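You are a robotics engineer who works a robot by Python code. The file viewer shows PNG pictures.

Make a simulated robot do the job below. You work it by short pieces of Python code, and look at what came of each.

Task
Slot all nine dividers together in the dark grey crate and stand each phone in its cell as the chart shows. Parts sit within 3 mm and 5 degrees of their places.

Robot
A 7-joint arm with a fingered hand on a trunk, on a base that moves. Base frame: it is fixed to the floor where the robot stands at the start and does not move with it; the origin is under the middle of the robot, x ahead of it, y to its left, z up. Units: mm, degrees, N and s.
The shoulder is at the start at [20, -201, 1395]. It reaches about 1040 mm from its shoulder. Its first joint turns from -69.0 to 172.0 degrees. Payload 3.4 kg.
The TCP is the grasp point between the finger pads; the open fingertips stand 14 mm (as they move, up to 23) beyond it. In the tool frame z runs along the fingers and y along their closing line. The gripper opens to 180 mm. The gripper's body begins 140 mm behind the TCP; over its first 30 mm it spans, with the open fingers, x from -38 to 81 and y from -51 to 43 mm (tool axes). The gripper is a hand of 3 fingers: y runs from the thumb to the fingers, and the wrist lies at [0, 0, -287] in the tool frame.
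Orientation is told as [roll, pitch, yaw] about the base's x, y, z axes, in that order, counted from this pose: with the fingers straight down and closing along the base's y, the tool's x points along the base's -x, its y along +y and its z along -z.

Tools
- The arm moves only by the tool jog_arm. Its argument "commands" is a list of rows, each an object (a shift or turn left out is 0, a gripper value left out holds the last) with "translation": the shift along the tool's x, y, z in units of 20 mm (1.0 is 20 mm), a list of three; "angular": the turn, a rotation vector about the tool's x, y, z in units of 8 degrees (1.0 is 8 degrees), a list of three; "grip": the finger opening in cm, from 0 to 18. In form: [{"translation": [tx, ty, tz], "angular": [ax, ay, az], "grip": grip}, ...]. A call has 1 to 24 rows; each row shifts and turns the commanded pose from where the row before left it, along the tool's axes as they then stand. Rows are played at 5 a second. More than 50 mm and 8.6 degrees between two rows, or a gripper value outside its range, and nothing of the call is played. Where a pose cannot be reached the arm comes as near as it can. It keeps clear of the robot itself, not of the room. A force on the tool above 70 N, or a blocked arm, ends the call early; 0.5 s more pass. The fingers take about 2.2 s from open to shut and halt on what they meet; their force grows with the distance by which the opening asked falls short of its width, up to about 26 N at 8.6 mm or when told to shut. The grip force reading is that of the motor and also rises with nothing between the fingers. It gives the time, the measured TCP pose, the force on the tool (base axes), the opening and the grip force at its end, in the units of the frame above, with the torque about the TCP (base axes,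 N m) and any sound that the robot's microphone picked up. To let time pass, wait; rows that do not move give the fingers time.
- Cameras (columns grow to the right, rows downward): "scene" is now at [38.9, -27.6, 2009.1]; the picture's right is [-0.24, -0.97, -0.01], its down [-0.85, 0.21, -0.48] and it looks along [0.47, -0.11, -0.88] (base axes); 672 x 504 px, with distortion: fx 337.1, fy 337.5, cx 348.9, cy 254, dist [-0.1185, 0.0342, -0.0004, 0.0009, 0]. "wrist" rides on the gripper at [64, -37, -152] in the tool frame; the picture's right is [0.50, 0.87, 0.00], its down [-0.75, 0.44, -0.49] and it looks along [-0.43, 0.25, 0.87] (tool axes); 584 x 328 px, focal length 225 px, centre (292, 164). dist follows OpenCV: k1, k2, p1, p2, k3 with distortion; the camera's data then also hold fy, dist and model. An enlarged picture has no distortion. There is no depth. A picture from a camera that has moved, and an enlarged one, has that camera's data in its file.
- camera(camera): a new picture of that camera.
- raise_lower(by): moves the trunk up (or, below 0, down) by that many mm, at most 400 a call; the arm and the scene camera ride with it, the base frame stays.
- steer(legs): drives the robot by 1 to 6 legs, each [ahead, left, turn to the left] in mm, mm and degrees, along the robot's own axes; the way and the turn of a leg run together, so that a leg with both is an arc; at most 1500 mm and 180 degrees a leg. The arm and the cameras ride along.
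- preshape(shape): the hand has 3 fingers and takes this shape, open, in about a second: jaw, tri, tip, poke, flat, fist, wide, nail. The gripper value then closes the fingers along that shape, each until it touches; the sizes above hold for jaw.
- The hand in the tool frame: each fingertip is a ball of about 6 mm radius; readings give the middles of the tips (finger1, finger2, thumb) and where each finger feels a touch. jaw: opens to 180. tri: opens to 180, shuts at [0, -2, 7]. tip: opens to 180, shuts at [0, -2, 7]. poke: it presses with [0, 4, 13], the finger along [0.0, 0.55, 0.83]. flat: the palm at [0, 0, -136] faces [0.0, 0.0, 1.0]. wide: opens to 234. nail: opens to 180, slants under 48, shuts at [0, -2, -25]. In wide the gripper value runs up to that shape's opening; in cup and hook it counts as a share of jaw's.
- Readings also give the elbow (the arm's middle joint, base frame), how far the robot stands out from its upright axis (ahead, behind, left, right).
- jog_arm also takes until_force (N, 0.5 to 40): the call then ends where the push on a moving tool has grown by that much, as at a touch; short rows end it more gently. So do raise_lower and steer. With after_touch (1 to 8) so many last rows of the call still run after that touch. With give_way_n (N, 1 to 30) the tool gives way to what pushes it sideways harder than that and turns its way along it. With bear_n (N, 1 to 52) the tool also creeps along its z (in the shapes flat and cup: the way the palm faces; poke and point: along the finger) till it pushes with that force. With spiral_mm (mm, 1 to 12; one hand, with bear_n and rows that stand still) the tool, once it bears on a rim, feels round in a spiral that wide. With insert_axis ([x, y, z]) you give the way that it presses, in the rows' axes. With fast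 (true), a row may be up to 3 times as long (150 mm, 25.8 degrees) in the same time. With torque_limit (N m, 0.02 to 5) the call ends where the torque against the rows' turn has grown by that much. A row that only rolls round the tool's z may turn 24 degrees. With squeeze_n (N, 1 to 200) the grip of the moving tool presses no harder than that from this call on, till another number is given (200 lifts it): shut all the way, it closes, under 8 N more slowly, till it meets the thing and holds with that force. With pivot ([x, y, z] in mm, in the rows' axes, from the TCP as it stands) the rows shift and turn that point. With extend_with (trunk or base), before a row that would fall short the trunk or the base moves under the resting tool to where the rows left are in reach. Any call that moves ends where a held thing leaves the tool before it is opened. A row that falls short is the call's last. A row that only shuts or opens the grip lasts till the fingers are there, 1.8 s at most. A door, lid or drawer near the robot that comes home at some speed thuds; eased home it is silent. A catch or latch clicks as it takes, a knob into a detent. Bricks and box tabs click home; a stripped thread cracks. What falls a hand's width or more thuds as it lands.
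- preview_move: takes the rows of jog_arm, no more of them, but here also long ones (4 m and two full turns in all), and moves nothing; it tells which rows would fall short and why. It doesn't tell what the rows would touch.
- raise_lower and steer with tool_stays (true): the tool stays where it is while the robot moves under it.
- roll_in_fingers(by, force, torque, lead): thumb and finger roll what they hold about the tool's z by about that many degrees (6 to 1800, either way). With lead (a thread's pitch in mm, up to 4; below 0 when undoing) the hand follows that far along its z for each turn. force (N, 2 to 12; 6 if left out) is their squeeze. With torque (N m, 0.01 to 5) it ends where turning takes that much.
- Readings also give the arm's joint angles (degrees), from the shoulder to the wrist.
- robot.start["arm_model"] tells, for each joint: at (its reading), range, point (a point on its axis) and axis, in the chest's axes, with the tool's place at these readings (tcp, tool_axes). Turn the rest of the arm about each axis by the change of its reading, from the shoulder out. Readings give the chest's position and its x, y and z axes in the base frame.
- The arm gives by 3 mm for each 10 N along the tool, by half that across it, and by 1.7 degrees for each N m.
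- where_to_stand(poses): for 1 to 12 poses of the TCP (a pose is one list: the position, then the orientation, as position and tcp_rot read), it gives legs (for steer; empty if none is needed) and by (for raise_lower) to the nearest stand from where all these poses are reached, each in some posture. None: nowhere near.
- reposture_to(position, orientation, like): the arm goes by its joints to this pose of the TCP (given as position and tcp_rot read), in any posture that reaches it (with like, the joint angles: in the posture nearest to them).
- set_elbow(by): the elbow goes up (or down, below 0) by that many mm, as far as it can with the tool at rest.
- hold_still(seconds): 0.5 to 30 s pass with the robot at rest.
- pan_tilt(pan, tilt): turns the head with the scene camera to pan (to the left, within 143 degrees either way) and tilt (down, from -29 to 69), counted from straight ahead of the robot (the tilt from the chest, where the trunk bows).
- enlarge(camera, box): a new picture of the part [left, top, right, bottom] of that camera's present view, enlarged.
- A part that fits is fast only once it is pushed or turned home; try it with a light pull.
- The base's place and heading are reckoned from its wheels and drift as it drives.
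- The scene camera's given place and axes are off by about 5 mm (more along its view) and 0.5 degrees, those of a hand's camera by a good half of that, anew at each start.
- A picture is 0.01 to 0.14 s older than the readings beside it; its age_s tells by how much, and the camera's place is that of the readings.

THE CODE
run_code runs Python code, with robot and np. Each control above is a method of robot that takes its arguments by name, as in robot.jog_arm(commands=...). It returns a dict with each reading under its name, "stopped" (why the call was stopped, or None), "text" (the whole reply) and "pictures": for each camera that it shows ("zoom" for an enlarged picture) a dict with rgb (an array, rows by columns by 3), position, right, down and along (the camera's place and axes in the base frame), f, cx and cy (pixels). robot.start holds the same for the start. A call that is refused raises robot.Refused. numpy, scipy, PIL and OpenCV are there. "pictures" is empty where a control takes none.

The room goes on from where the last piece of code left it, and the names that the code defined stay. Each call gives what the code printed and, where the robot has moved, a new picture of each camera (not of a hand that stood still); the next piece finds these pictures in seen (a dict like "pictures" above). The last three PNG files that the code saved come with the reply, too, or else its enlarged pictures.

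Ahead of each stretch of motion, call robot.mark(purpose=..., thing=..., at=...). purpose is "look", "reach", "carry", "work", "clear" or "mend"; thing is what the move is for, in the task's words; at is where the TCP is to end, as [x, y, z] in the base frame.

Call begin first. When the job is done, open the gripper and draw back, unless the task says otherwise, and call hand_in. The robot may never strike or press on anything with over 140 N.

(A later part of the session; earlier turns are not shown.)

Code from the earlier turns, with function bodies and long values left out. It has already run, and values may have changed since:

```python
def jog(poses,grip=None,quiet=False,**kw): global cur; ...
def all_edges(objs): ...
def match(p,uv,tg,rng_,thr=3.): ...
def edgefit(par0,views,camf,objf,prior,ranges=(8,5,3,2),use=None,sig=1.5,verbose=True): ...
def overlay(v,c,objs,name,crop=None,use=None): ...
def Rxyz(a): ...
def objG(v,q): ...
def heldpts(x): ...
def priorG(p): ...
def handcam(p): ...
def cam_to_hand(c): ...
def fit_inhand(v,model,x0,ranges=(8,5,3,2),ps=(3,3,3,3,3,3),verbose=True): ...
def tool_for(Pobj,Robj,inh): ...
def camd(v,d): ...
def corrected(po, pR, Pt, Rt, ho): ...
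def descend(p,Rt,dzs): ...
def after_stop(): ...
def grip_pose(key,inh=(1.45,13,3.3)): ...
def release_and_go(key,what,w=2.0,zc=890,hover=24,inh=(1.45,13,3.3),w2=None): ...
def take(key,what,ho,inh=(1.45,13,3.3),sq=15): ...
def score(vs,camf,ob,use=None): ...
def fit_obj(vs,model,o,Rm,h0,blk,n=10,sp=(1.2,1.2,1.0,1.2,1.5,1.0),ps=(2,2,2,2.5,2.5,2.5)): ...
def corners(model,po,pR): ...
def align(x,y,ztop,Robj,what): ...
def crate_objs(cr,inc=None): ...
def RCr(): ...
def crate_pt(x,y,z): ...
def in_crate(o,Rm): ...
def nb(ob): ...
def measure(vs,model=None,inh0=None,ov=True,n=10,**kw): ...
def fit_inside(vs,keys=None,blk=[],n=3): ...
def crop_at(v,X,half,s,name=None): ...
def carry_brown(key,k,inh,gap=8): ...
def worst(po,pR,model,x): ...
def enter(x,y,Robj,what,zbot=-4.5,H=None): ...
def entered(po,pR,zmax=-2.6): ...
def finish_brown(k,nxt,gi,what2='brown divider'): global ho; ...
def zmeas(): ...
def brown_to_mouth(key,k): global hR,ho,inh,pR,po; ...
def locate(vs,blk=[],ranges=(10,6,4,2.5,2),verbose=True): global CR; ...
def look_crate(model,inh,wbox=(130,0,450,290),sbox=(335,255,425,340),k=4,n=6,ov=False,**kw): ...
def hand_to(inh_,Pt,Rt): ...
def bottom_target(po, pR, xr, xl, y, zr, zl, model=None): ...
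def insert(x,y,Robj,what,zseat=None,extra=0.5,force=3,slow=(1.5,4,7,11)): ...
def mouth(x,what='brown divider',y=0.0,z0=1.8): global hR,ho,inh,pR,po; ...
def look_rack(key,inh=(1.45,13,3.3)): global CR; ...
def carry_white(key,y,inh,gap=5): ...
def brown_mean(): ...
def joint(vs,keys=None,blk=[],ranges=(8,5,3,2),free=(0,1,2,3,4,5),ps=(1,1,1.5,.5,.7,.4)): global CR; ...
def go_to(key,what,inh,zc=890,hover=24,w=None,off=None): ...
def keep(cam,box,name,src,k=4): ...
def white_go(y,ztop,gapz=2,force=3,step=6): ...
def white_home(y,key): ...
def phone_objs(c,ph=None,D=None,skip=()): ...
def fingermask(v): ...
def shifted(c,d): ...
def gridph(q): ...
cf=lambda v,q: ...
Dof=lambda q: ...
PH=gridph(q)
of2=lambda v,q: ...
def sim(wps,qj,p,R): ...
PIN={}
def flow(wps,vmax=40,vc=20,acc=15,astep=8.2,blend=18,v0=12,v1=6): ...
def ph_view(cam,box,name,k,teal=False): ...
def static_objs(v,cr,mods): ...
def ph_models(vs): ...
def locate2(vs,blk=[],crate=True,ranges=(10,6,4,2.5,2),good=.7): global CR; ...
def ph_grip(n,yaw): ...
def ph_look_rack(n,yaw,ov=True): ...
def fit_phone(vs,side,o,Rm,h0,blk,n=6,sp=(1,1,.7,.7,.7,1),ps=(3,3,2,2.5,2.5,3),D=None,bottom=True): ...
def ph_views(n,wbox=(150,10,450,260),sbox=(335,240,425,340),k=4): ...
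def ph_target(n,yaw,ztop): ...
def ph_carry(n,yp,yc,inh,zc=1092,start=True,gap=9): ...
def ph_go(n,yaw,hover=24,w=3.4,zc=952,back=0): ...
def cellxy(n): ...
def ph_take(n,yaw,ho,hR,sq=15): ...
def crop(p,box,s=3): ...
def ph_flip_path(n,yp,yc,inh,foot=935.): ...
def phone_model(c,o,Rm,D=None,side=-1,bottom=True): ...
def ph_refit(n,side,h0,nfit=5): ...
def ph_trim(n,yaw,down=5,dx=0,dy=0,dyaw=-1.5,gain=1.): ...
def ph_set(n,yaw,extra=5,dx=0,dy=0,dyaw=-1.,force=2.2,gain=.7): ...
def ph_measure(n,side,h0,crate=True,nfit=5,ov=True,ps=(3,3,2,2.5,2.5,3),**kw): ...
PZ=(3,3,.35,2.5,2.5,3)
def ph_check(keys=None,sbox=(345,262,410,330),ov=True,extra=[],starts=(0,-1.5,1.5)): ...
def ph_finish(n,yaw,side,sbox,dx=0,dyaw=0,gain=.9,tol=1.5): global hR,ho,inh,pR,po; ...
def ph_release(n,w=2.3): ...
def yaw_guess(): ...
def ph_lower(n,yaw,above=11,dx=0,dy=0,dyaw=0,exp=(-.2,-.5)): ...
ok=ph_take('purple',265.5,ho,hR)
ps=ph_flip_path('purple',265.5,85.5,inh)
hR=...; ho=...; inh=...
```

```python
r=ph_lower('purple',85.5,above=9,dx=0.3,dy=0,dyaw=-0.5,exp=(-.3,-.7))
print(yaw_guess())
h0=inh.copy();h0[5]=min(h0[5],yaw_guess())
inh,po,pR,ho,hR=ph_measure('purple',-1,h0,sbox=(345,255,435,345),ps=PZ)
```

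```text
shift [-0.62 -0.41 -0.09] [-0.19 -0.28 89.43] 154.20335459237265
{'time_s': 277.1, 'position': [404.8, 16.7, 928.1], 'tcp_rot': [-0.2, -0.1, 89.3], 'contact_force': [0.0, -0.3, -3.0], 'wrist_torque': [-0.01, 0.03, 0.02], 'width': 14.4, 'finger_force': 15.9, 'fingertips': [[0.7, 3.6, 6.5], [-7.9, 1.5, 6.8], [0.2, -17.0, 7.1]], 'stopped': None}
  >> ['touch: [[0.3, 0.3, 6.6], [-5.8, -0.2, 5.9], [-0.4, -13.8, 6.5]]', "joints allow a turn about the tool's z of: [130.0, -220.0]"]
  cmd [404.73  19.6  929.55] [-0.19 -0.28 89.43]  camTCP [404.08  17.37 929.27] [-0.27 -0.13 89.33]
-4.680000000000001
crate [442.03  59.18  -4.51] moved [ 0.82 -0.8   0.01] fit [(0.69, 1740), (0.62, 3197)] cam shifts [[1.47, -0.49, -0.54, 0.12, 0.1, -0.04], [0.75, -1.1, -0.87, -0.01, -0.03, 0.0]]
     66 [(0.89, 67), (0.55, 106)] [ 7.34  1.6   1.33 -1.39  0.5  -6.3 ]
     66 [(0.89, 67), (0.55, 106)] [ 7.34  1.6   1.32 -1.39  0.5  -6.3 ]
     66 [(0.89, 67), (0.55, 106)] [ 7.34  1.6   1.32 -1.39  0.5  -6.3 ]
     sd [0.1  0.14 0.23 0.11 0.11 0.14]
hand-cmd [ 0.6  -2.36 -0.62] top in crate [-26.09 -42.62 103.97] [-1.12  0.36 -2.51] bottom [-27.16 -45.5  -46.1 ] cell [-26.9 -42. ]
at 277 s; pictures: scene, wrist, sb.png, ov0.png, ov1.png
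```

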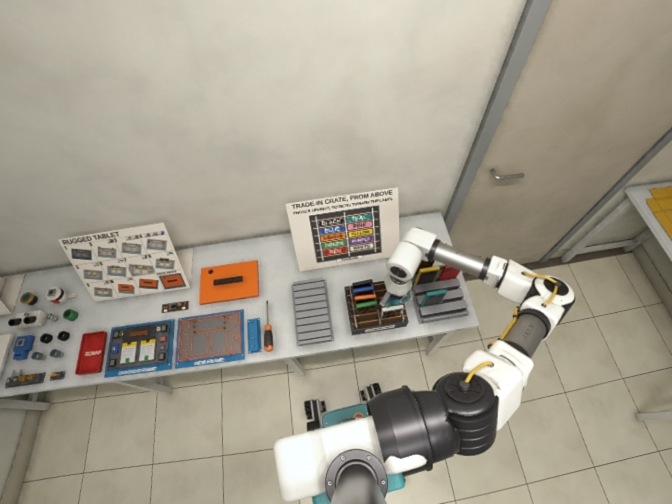

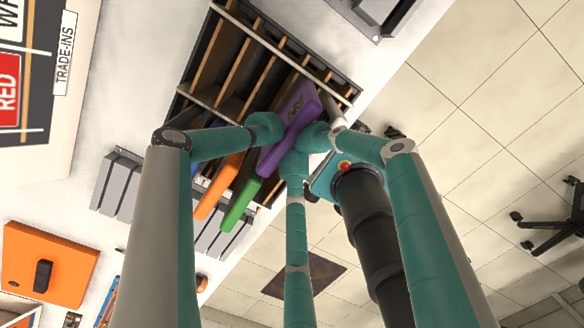

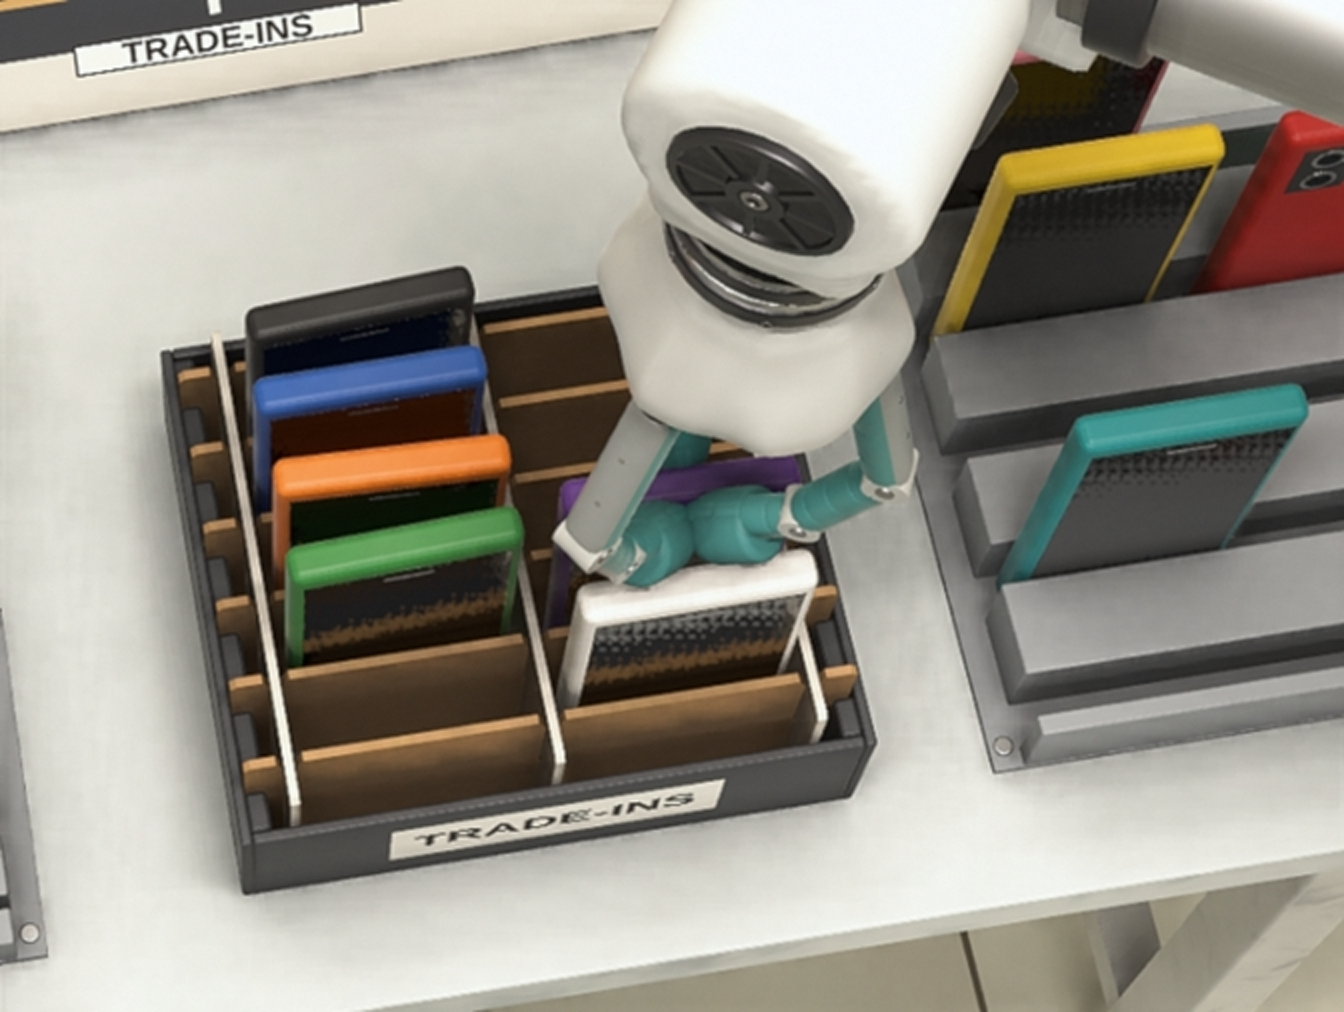

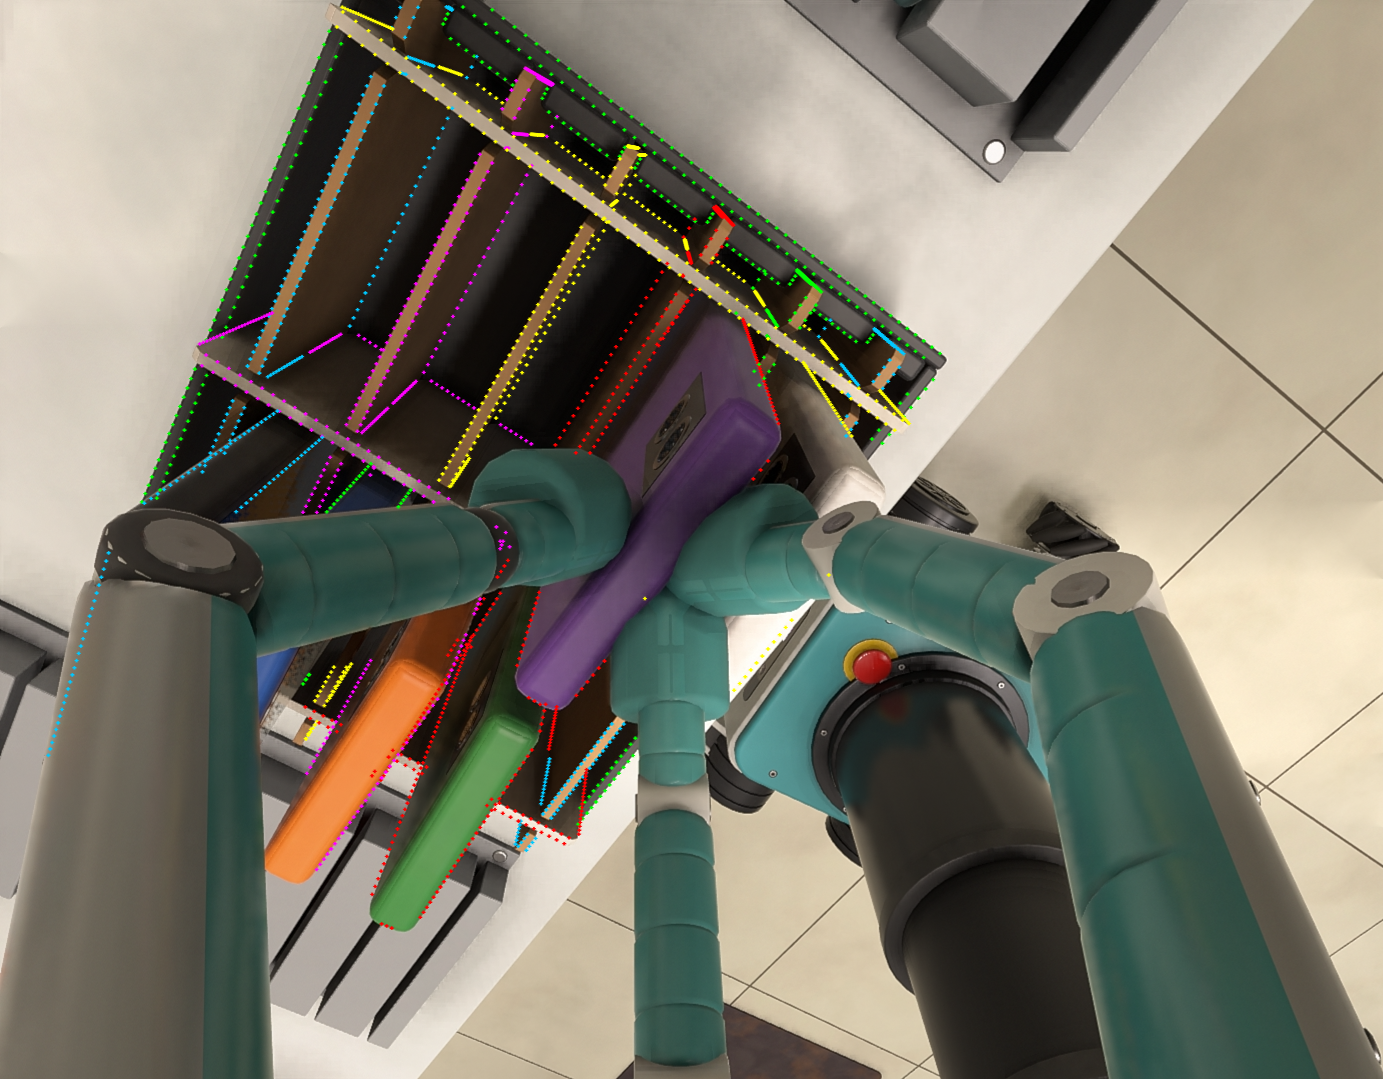

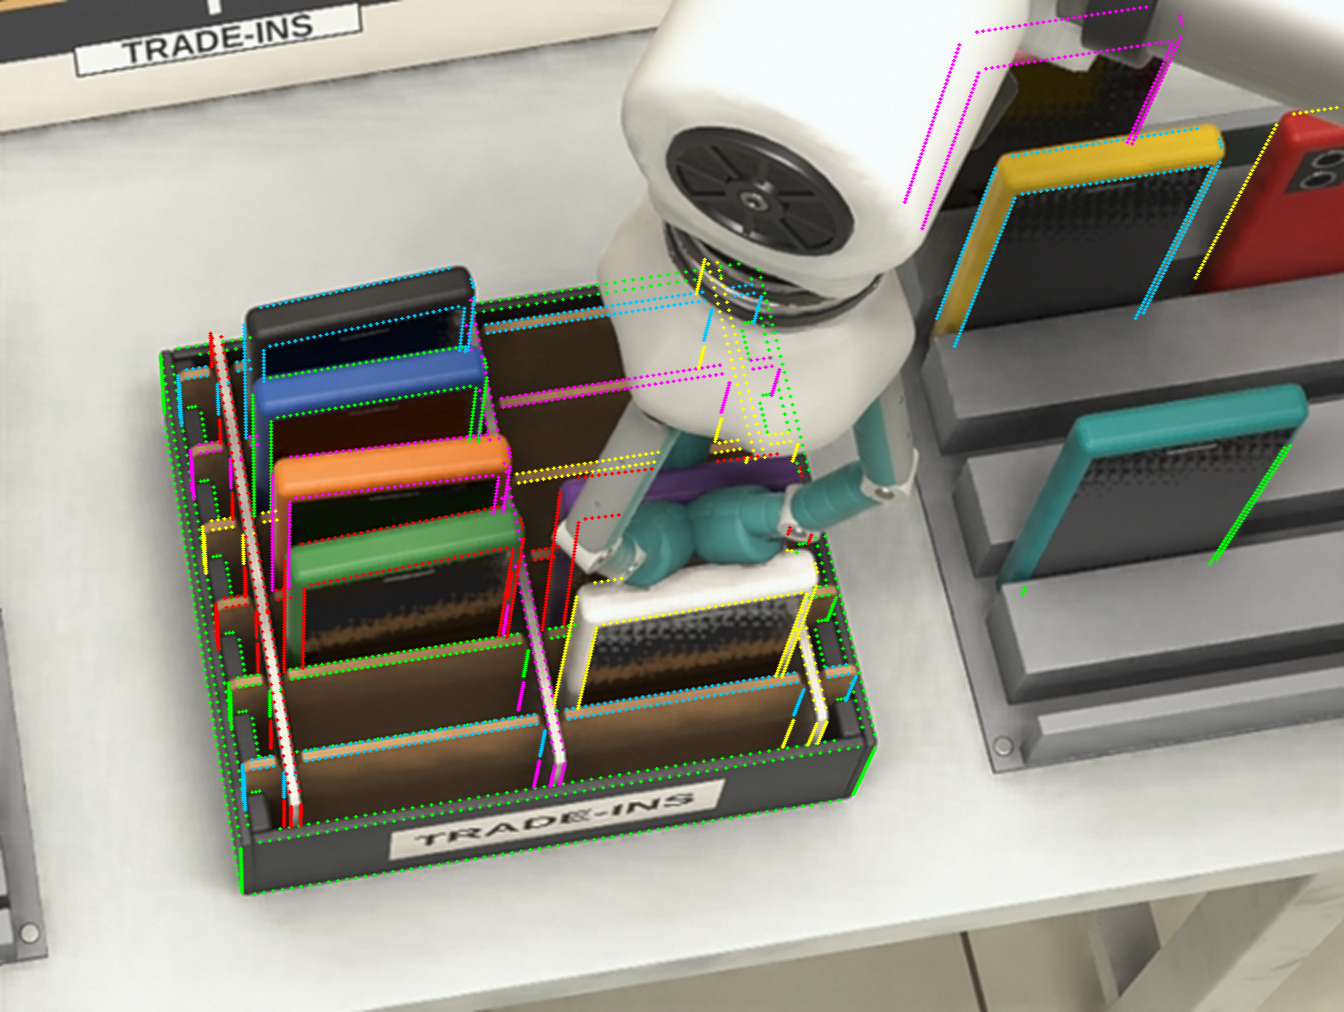

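```python
r=ph_trim('purple',85.5,down=4,dx=0.3,dyaw=-1.0,gain=.9)
inh,po,pR,ho,hR=ph_measure('purple',-1,inh,sbox=(345,255,435,345),ps=PZ)
```

```text
shift [ 0.06  1.45 -0.03] [-0.48 -0.93 90.94]
{'time_s': 278.0, 'position': [404.9, 18.4, 925.6], 'tcp_rot': [-0.3, -1.1, 90.8], 'contact_force': [0.1, 0.0, -2.7], 'wrist_torque': [0.01, 0.0, 0.02], 'width': 14.4, 'finger_force': 14.7, 'fingertips': [[0.7, 3.6, 6.5], [-7.9, 1.5, 6.8], [0.2, -17.0, 7.1]], 'stopped': None}
  >> ['touch: [[-0.1, 0.6, 7.3], [-6.1, 0.6, 4.7], [0.5, -13.6, 6.5]]', "joints allow a turn about the tool's z of: [130.0, -220.0]"]
  cmd [404.79  21.05 925.52] [-0.48 -0.93 90.94]  camTCP [405.1   18.46 926.93] [-0.32 -1.17 90.83]
crate [442.08  59.13  -4.51] moved [ 0.04 -0.05 -0.  ] fit [(0.67, 1723), (0.62, 3206)] cam shifts [[1.22, 0.03, -1.1, 0.12, 0.02, -0.03], [0.78, -1.13, -0.84, -0.01, -0.03, 0.0]]
     69 [(0.95, 70), (0.53, 101)] [ 7.35  1.51  1.39 -1.46  0.4  -6.41]
     68 [(0.95, 70), (0.52, 102)] [ 7.34  1.51  1.38 -1.46  0.4  -6.41]
     67 [(0.94, 70), (0.52, 102)] [ 7.34  1.51  1.38 -1.47  0.39 -6.41]
     sd [0.11 0.14 0.22 0.2  0.32 0.13]
hand-cmd [ 1.51 -2.21  0.45] top in crate [-25.33 -40.82 101.12] [-0.15  0.24 -1.1 ] bottom [-25.97 -41.19 -48.98] cell [-26.9 -42. ]
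at 278 s; pictures: scene, wrist, sb.png, ov0.png, ov1.png
```

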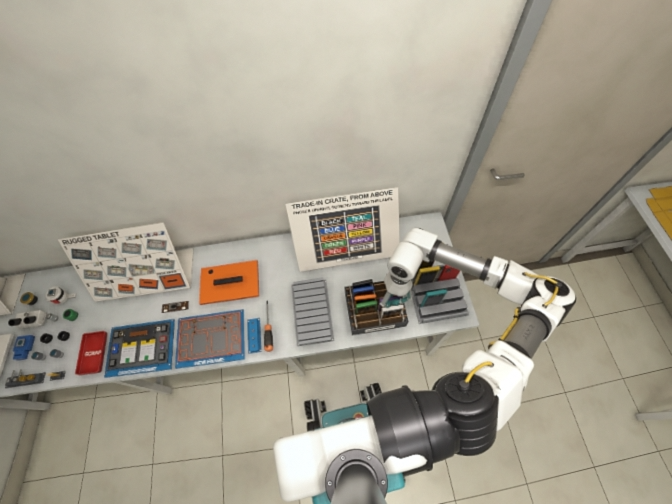

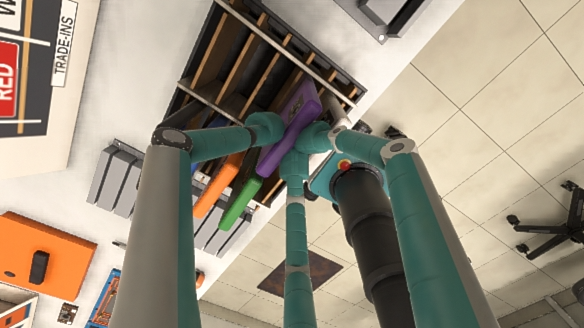

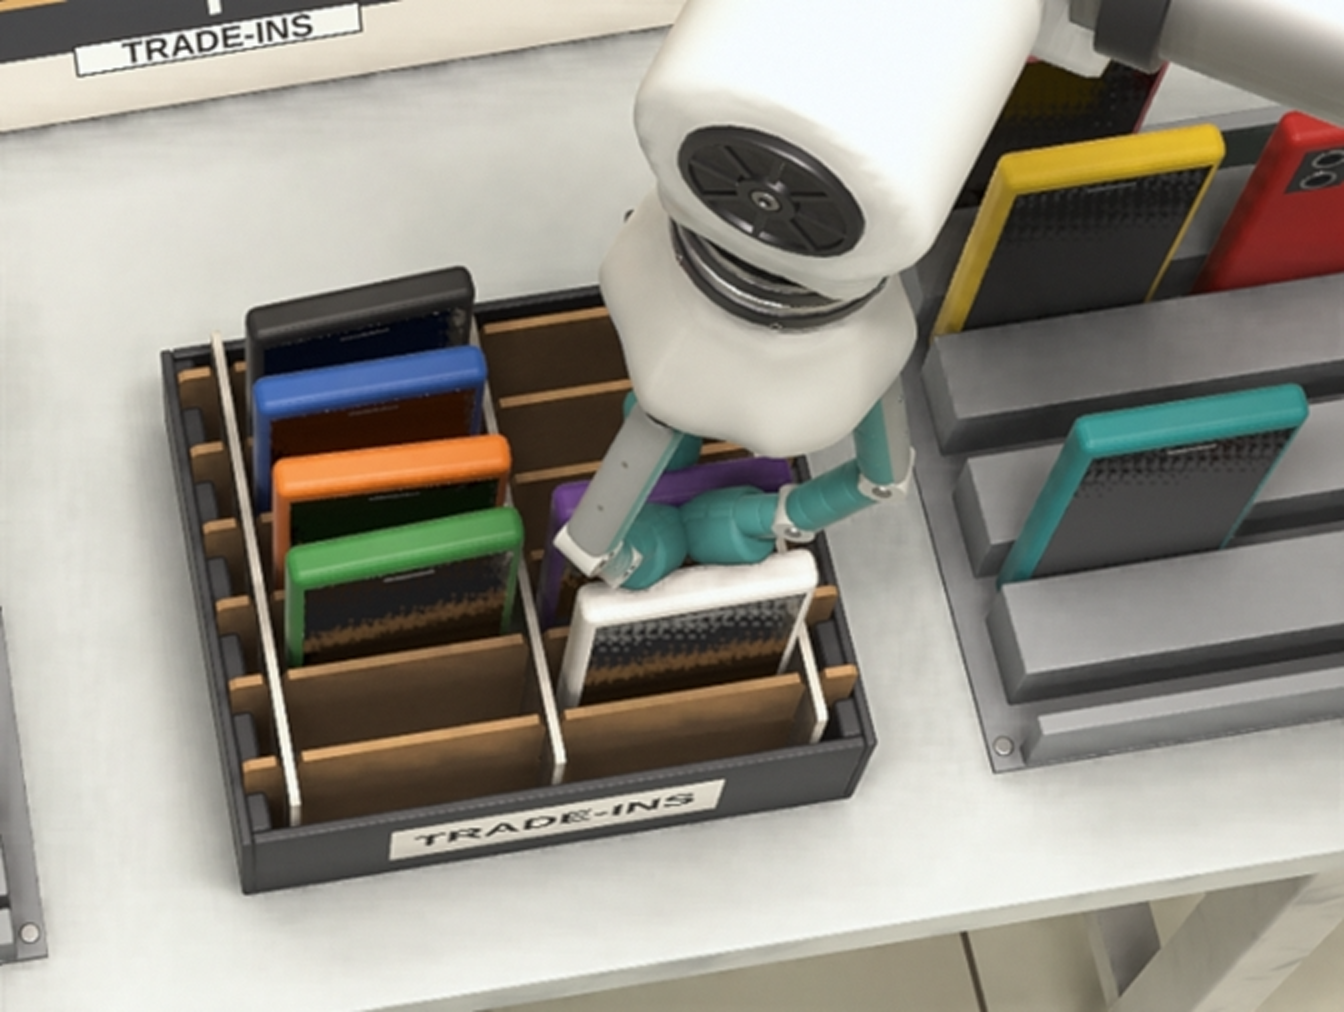

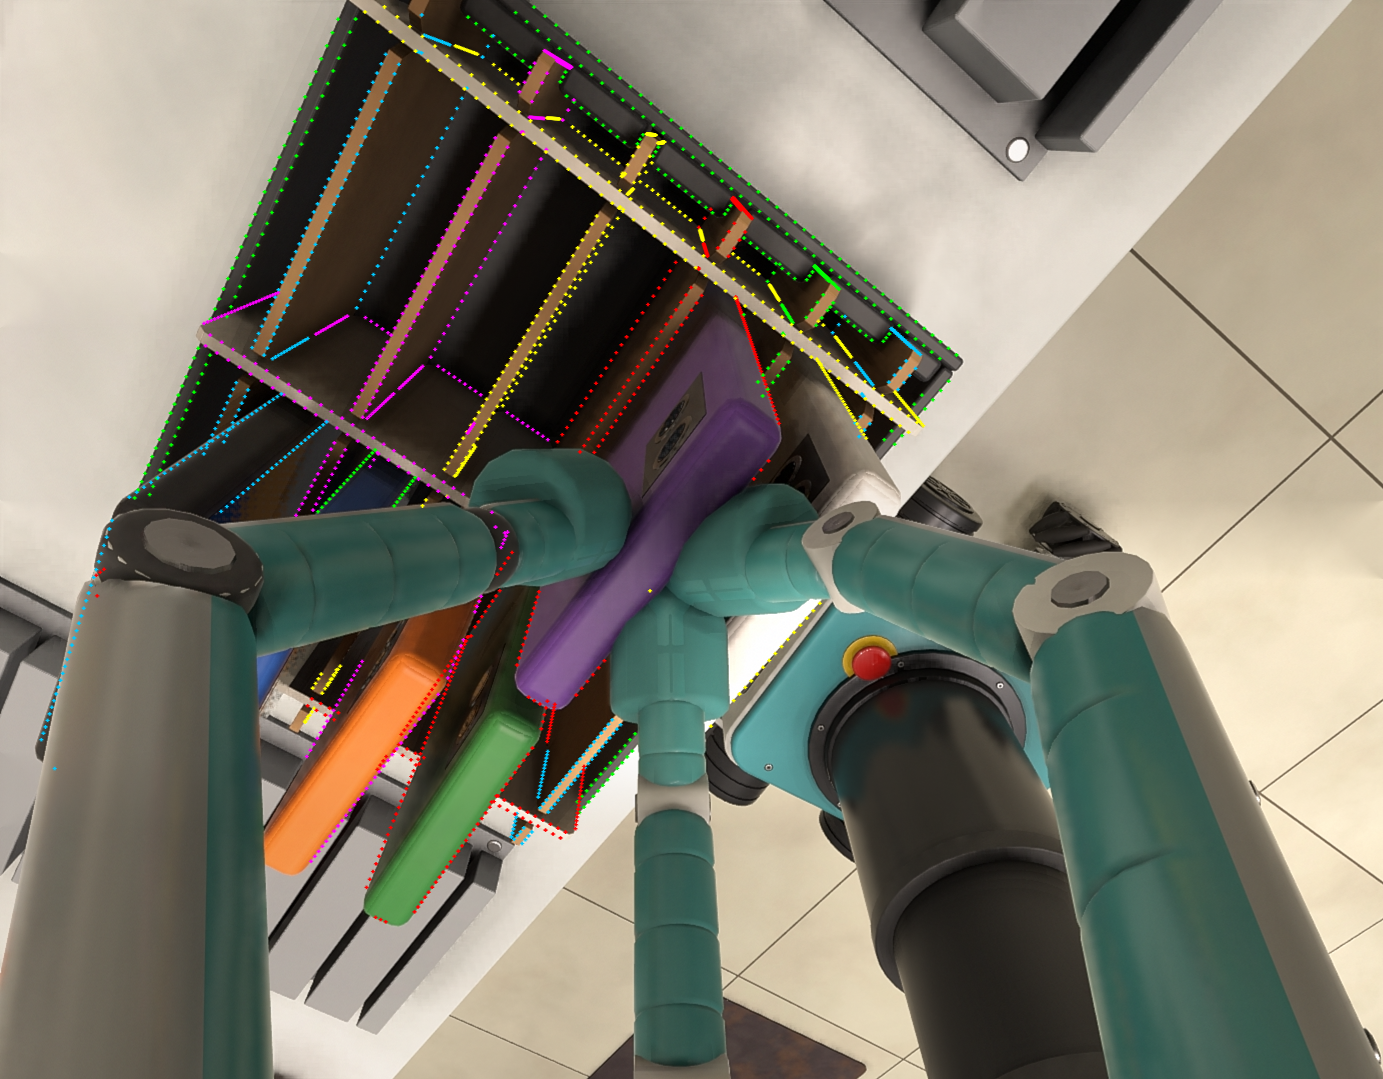

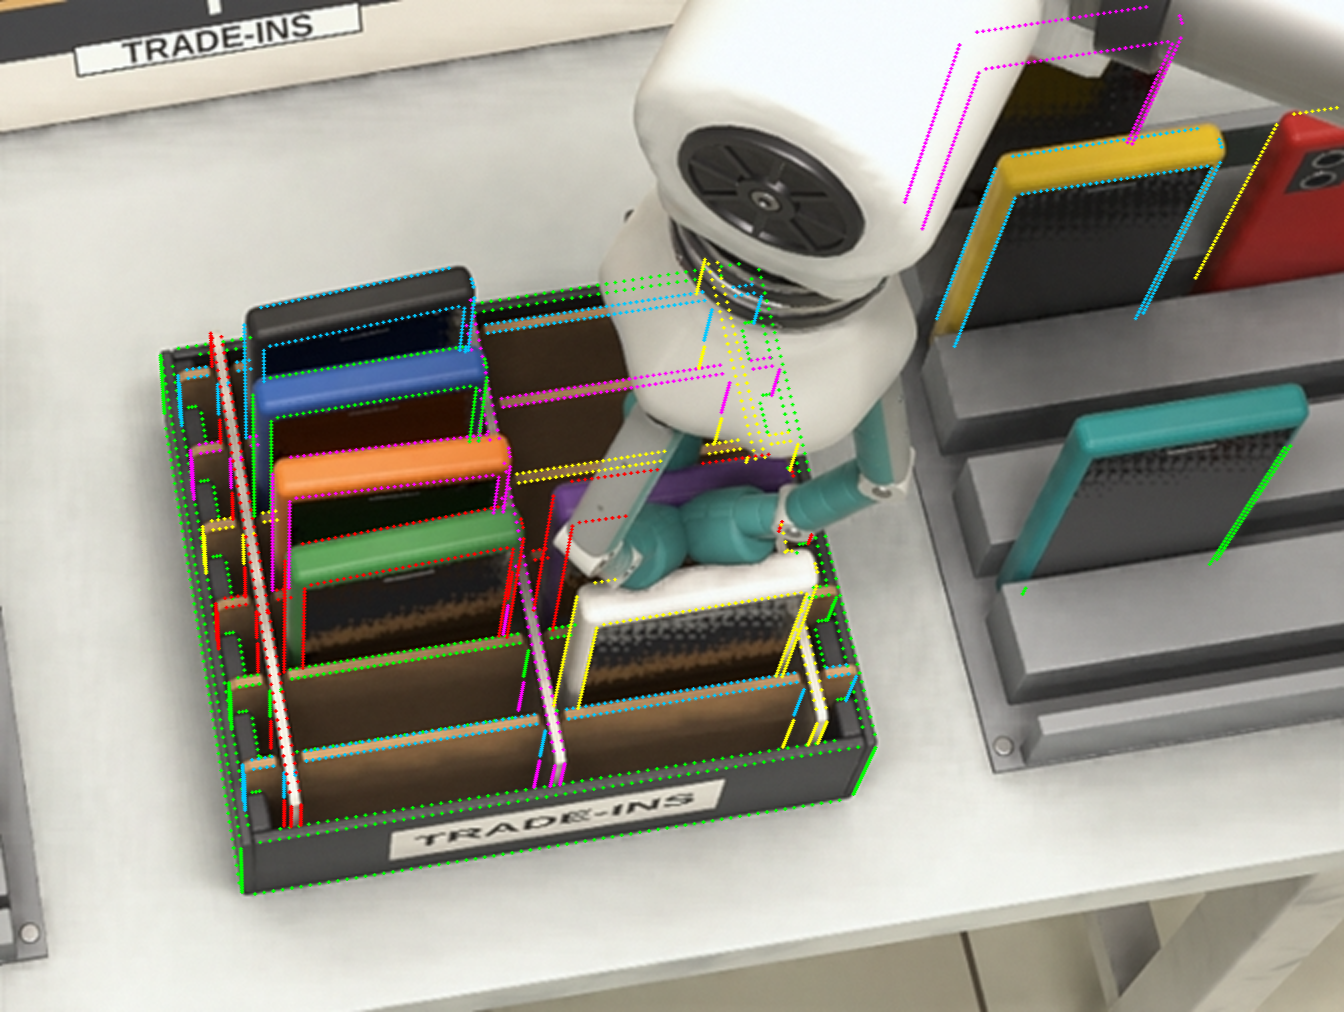

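```python
done=ph_finish('purple',85.5,-1,(345,255,435,345),dx=0,dyaw=-1.0,gain=.8);print(done)
```

```text
shift [-1.12 -0.76 -0.02] [-0.61 -0.99 91.05] 7.7430469357739184
{'time_s': 279.9, 'position': [403.5, 18.6, 918.7], 'tcp_rot': [-0.3, -1.1, 90.8], 'contact_force': [0.3, 0.3, -1.3], 'wrist_torque': [0.01, 0.02, -0.01], 'width': 15.1, 'finger_force': 15.5, 'fingertips': [[0.7, 3.6, 6.5], [-8.3, 2.9, 5.2], [-0.7, -17.6, 6.1]], 'stopped': "stopped in row 7: the force on the tool changed by as much as was asked; the commanded pose now lies on the row's line, as far along as the tool got"}
  >> ['touch: [[0.1, 0.1, 7.6], [-5.7, 0.0, 5.9], [-0.1, -14.2, 6.2]]', "joints allow a turn about the tool's z of: [130.0, -220.0]", "stopped in row 7: the force on the tool changed by as much as was asked; the commanded pose now lies on the row's line, as far along as the tool got"]
  cmd [403.67  20.29 912.71] [-0.61 -0.99 91.05]  camTCP [403.68  19.85 918.97] [-0.33 -1.21 90.87]
went 7.428720478811442 expected 7.7430469357739184
True [50.2, 61.7, -69.7, 110.6, -112.1, 81.1, 46.5]
crate [440.78  60.27  -4.51] moved [-1.3   1.14 -0.  ] fit [(0.68, 1673), (0.61, 3217)] cam shifts [[-0.41, -0.09, -0.72, 0.11, -0.01, -0.09], [-0.08, -0.51, -0.95, 0.01, -0.01, 0.0]]
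     66 [(0.94, 71), (0.52, 97)] [ 7.25  1.43  1.57 -1.04  0.15 -6.49]
     66 [(0.95, 71), (0.51, 97)] [ 7.25  1.44  1.57 -1.05  0.16 -6.49]
     65 [(0.94, 71), (0.5, 98)] [ 7.24  1.43  1.57 -1.06  0.12 -6.48]
     sd [0.11 0.13 0.22 0.22 0.36 0.15]
hand-cmd [-0.29 -0.2  -0.47] top in crate [-27.04 -40.94  93.69] [ 0.3  -0.04 -1.2 ] bottom [-26.91 -40.16 -56.41] cell [-26.9 -42. ]
error [-0.05  1.61]
False
at 280 s; pictures: scene, wrist, sb.png, ov0.png, ov1.png
```

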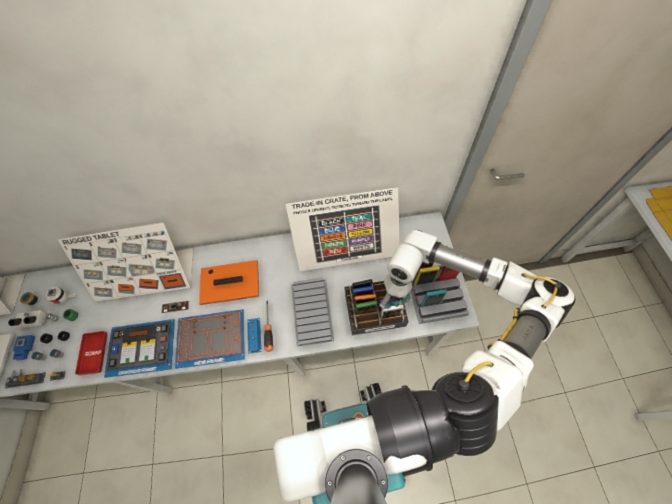

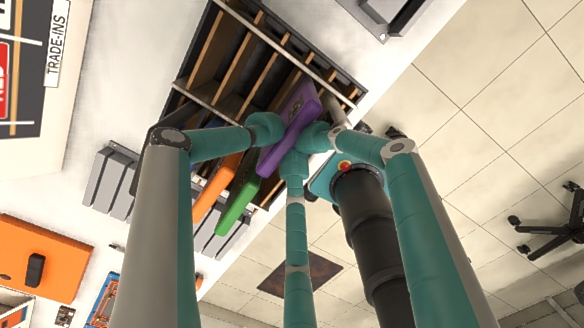

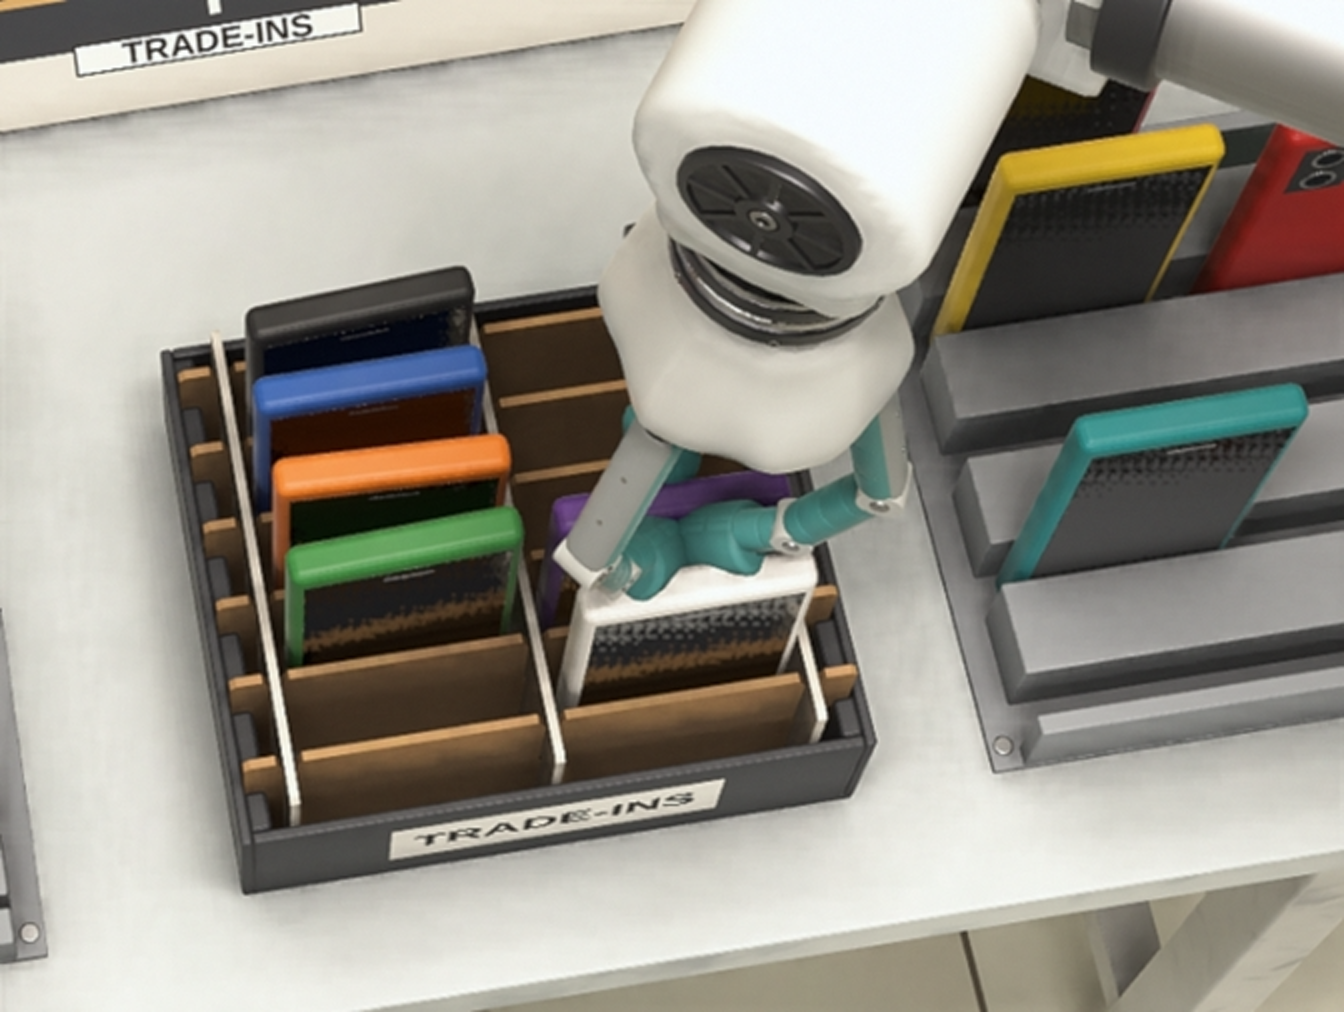

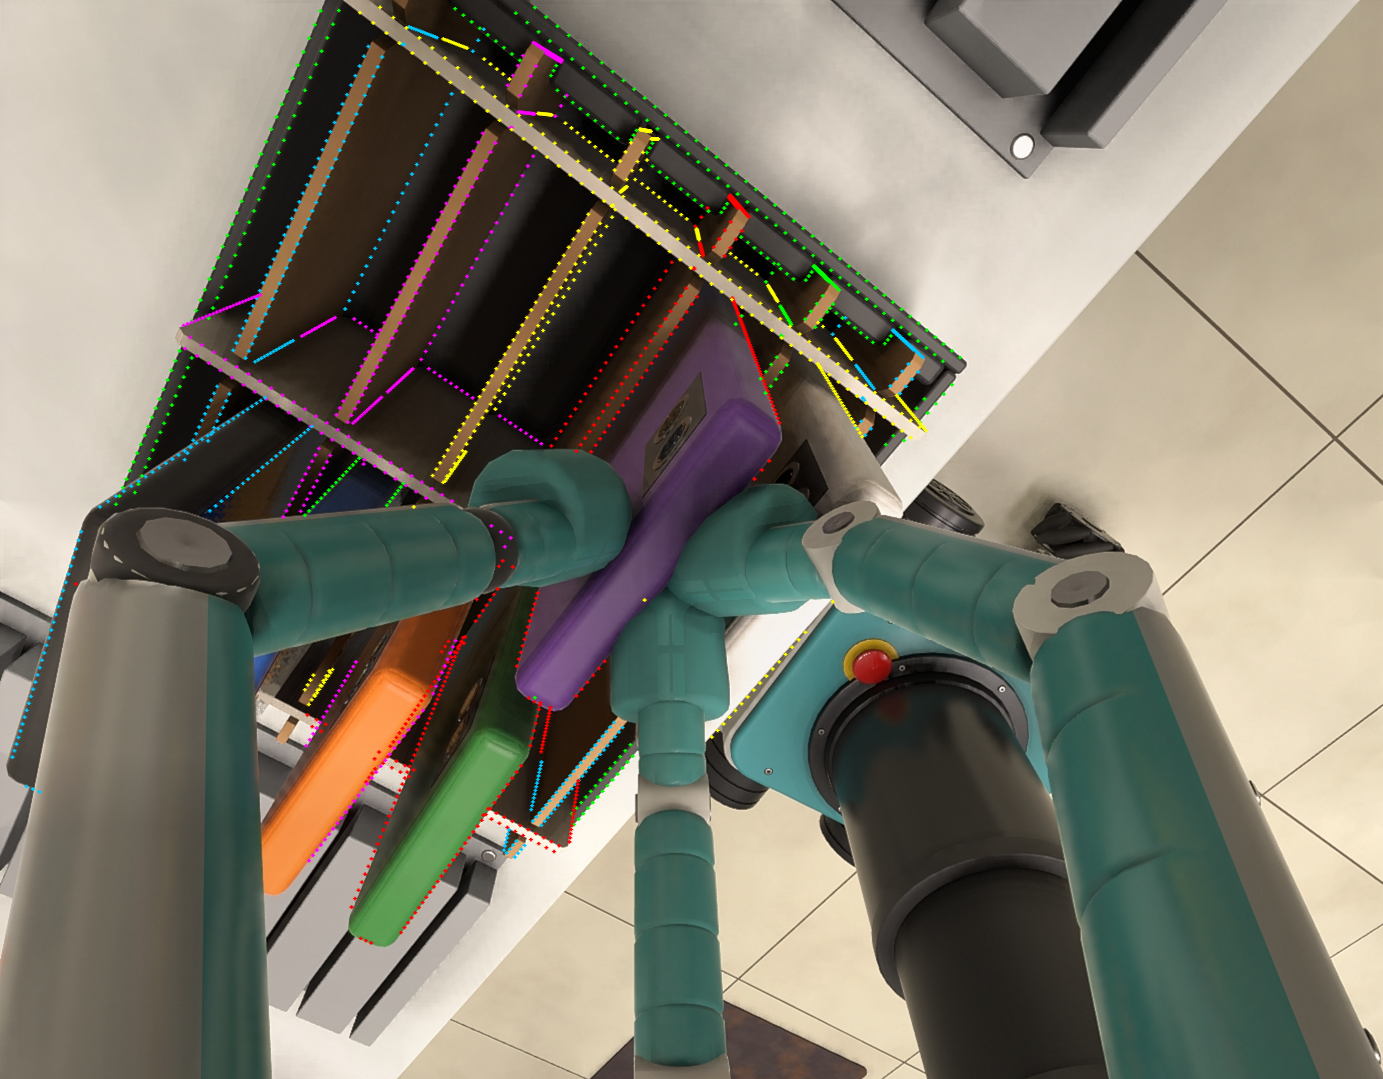

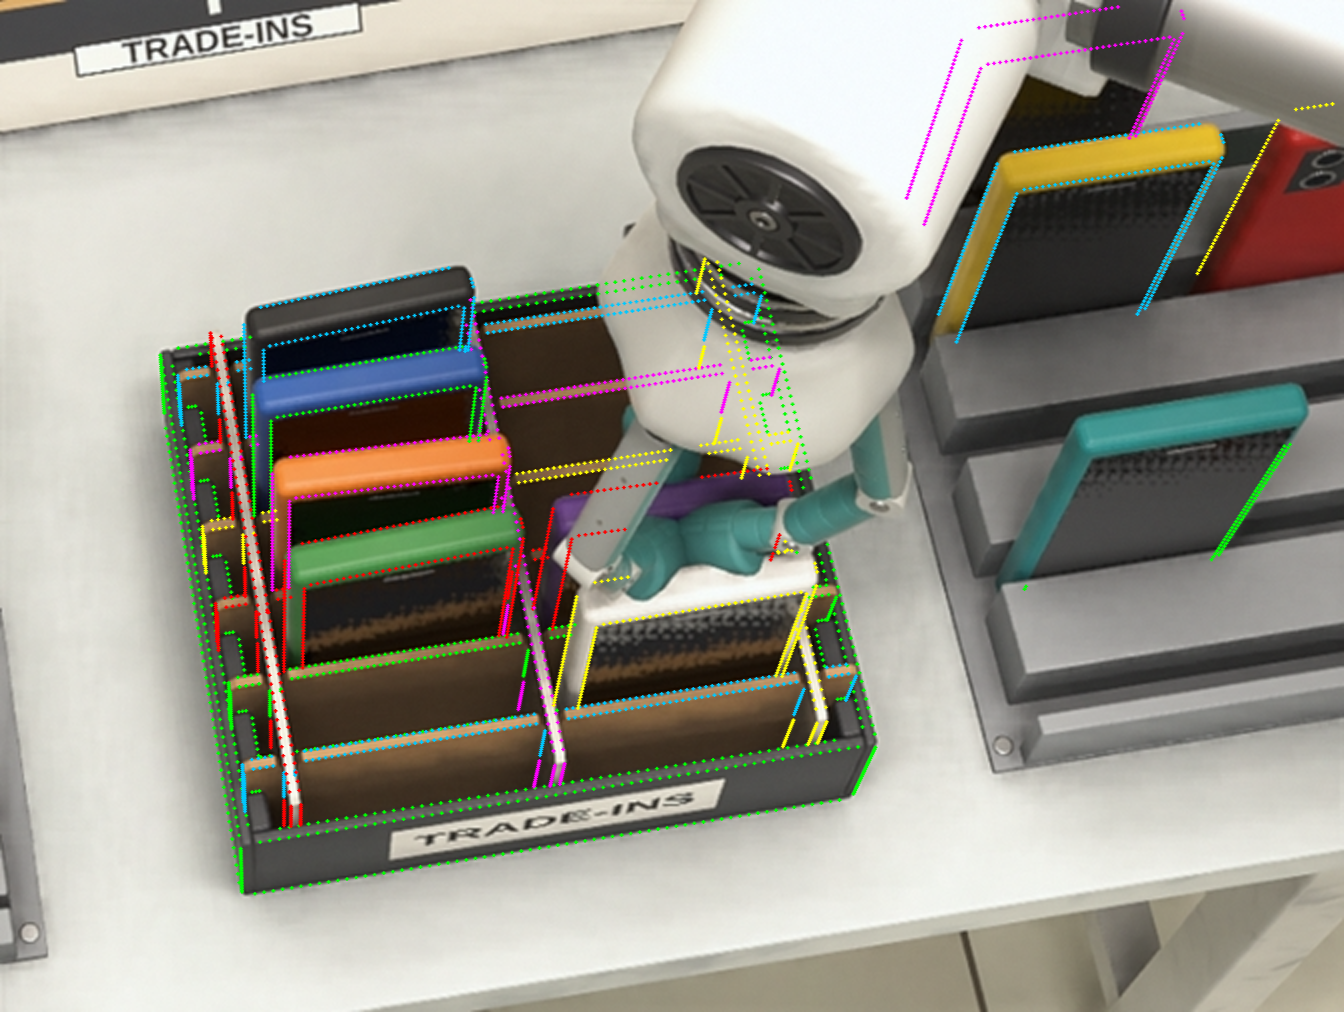

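```python
r=ph_release('purple')
h,po,pR,ho,hR=ph_measure('purple',-1,inh+[.6,-.6,0,0,0,1.5],sbox=(345,255,435,345),nfit=3,ps=(3,3,.8,2.5,2.5,3))
```

```text
{'time_s': 281.1, 'position': [403.1, 19.1, 918.6], 'tcp_rot': [-0.4, -1.1, 90.8], 'contact_force': [0.0, 0.1, 0.3], 'wrist_torque': [0.02, 0.0, 0.01], 'width': 20.6, 'finger_force': 0.0, 'fingertips': [[3.6, 5.1, 7.3], [-10.8, 4.6, 6.2], [-0.1, -20.6, 6.4]], 'stopped': None}
  >> ['mean force: [0.16, -0.16, -0.28]', "joints allow a turn about the tool's z of: [130.0, -220.0]"]
  cmd [403.67  20.29 918.83] [-0.61 -0.99 91.05]  camTCP [403.32  20.23 918.95] [-0.35 -1.2  90.87]
crate [440.7   60.16  -4.5 ] moved [-0.08 -0.12  0.01] fit [(0.67, 1673), (0.6, 3216)] cam shifts [[-0.36, -0.12, -0.73, 0.1, 0.02, -0.08], [0.08, -0.43, -1.45, -0.0, -0.0, 0.01]]
     69 [(0.94, 83), (0.47, 95)] [ 7.81  0.81  1.6  -0.51  0.56 -5.18]
     69 [(0.94, 83), (0.46, 95)] [ 7.81  0.81  1.6  -0.51  0.56 -5.18]
     68 [(0.95, 79), (0.48, 96)] [ 7.73  0.86  1.57 -0.89 -0.06 -5.06]
     sd [0.09 0.12 0.24 0.12 0.21 0.14]
hand-cmd [-0.68  0.14 -0.49] top in crate [-26.78 -41.07  93.69] [0.82 0.35 0.1 ] bottom [-27.69 -38.92 -56.39] cell [-26.9 -42. ]
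at 281 s; pictures: scene, wrist, sb.png, ov0.png, ov1.png
```

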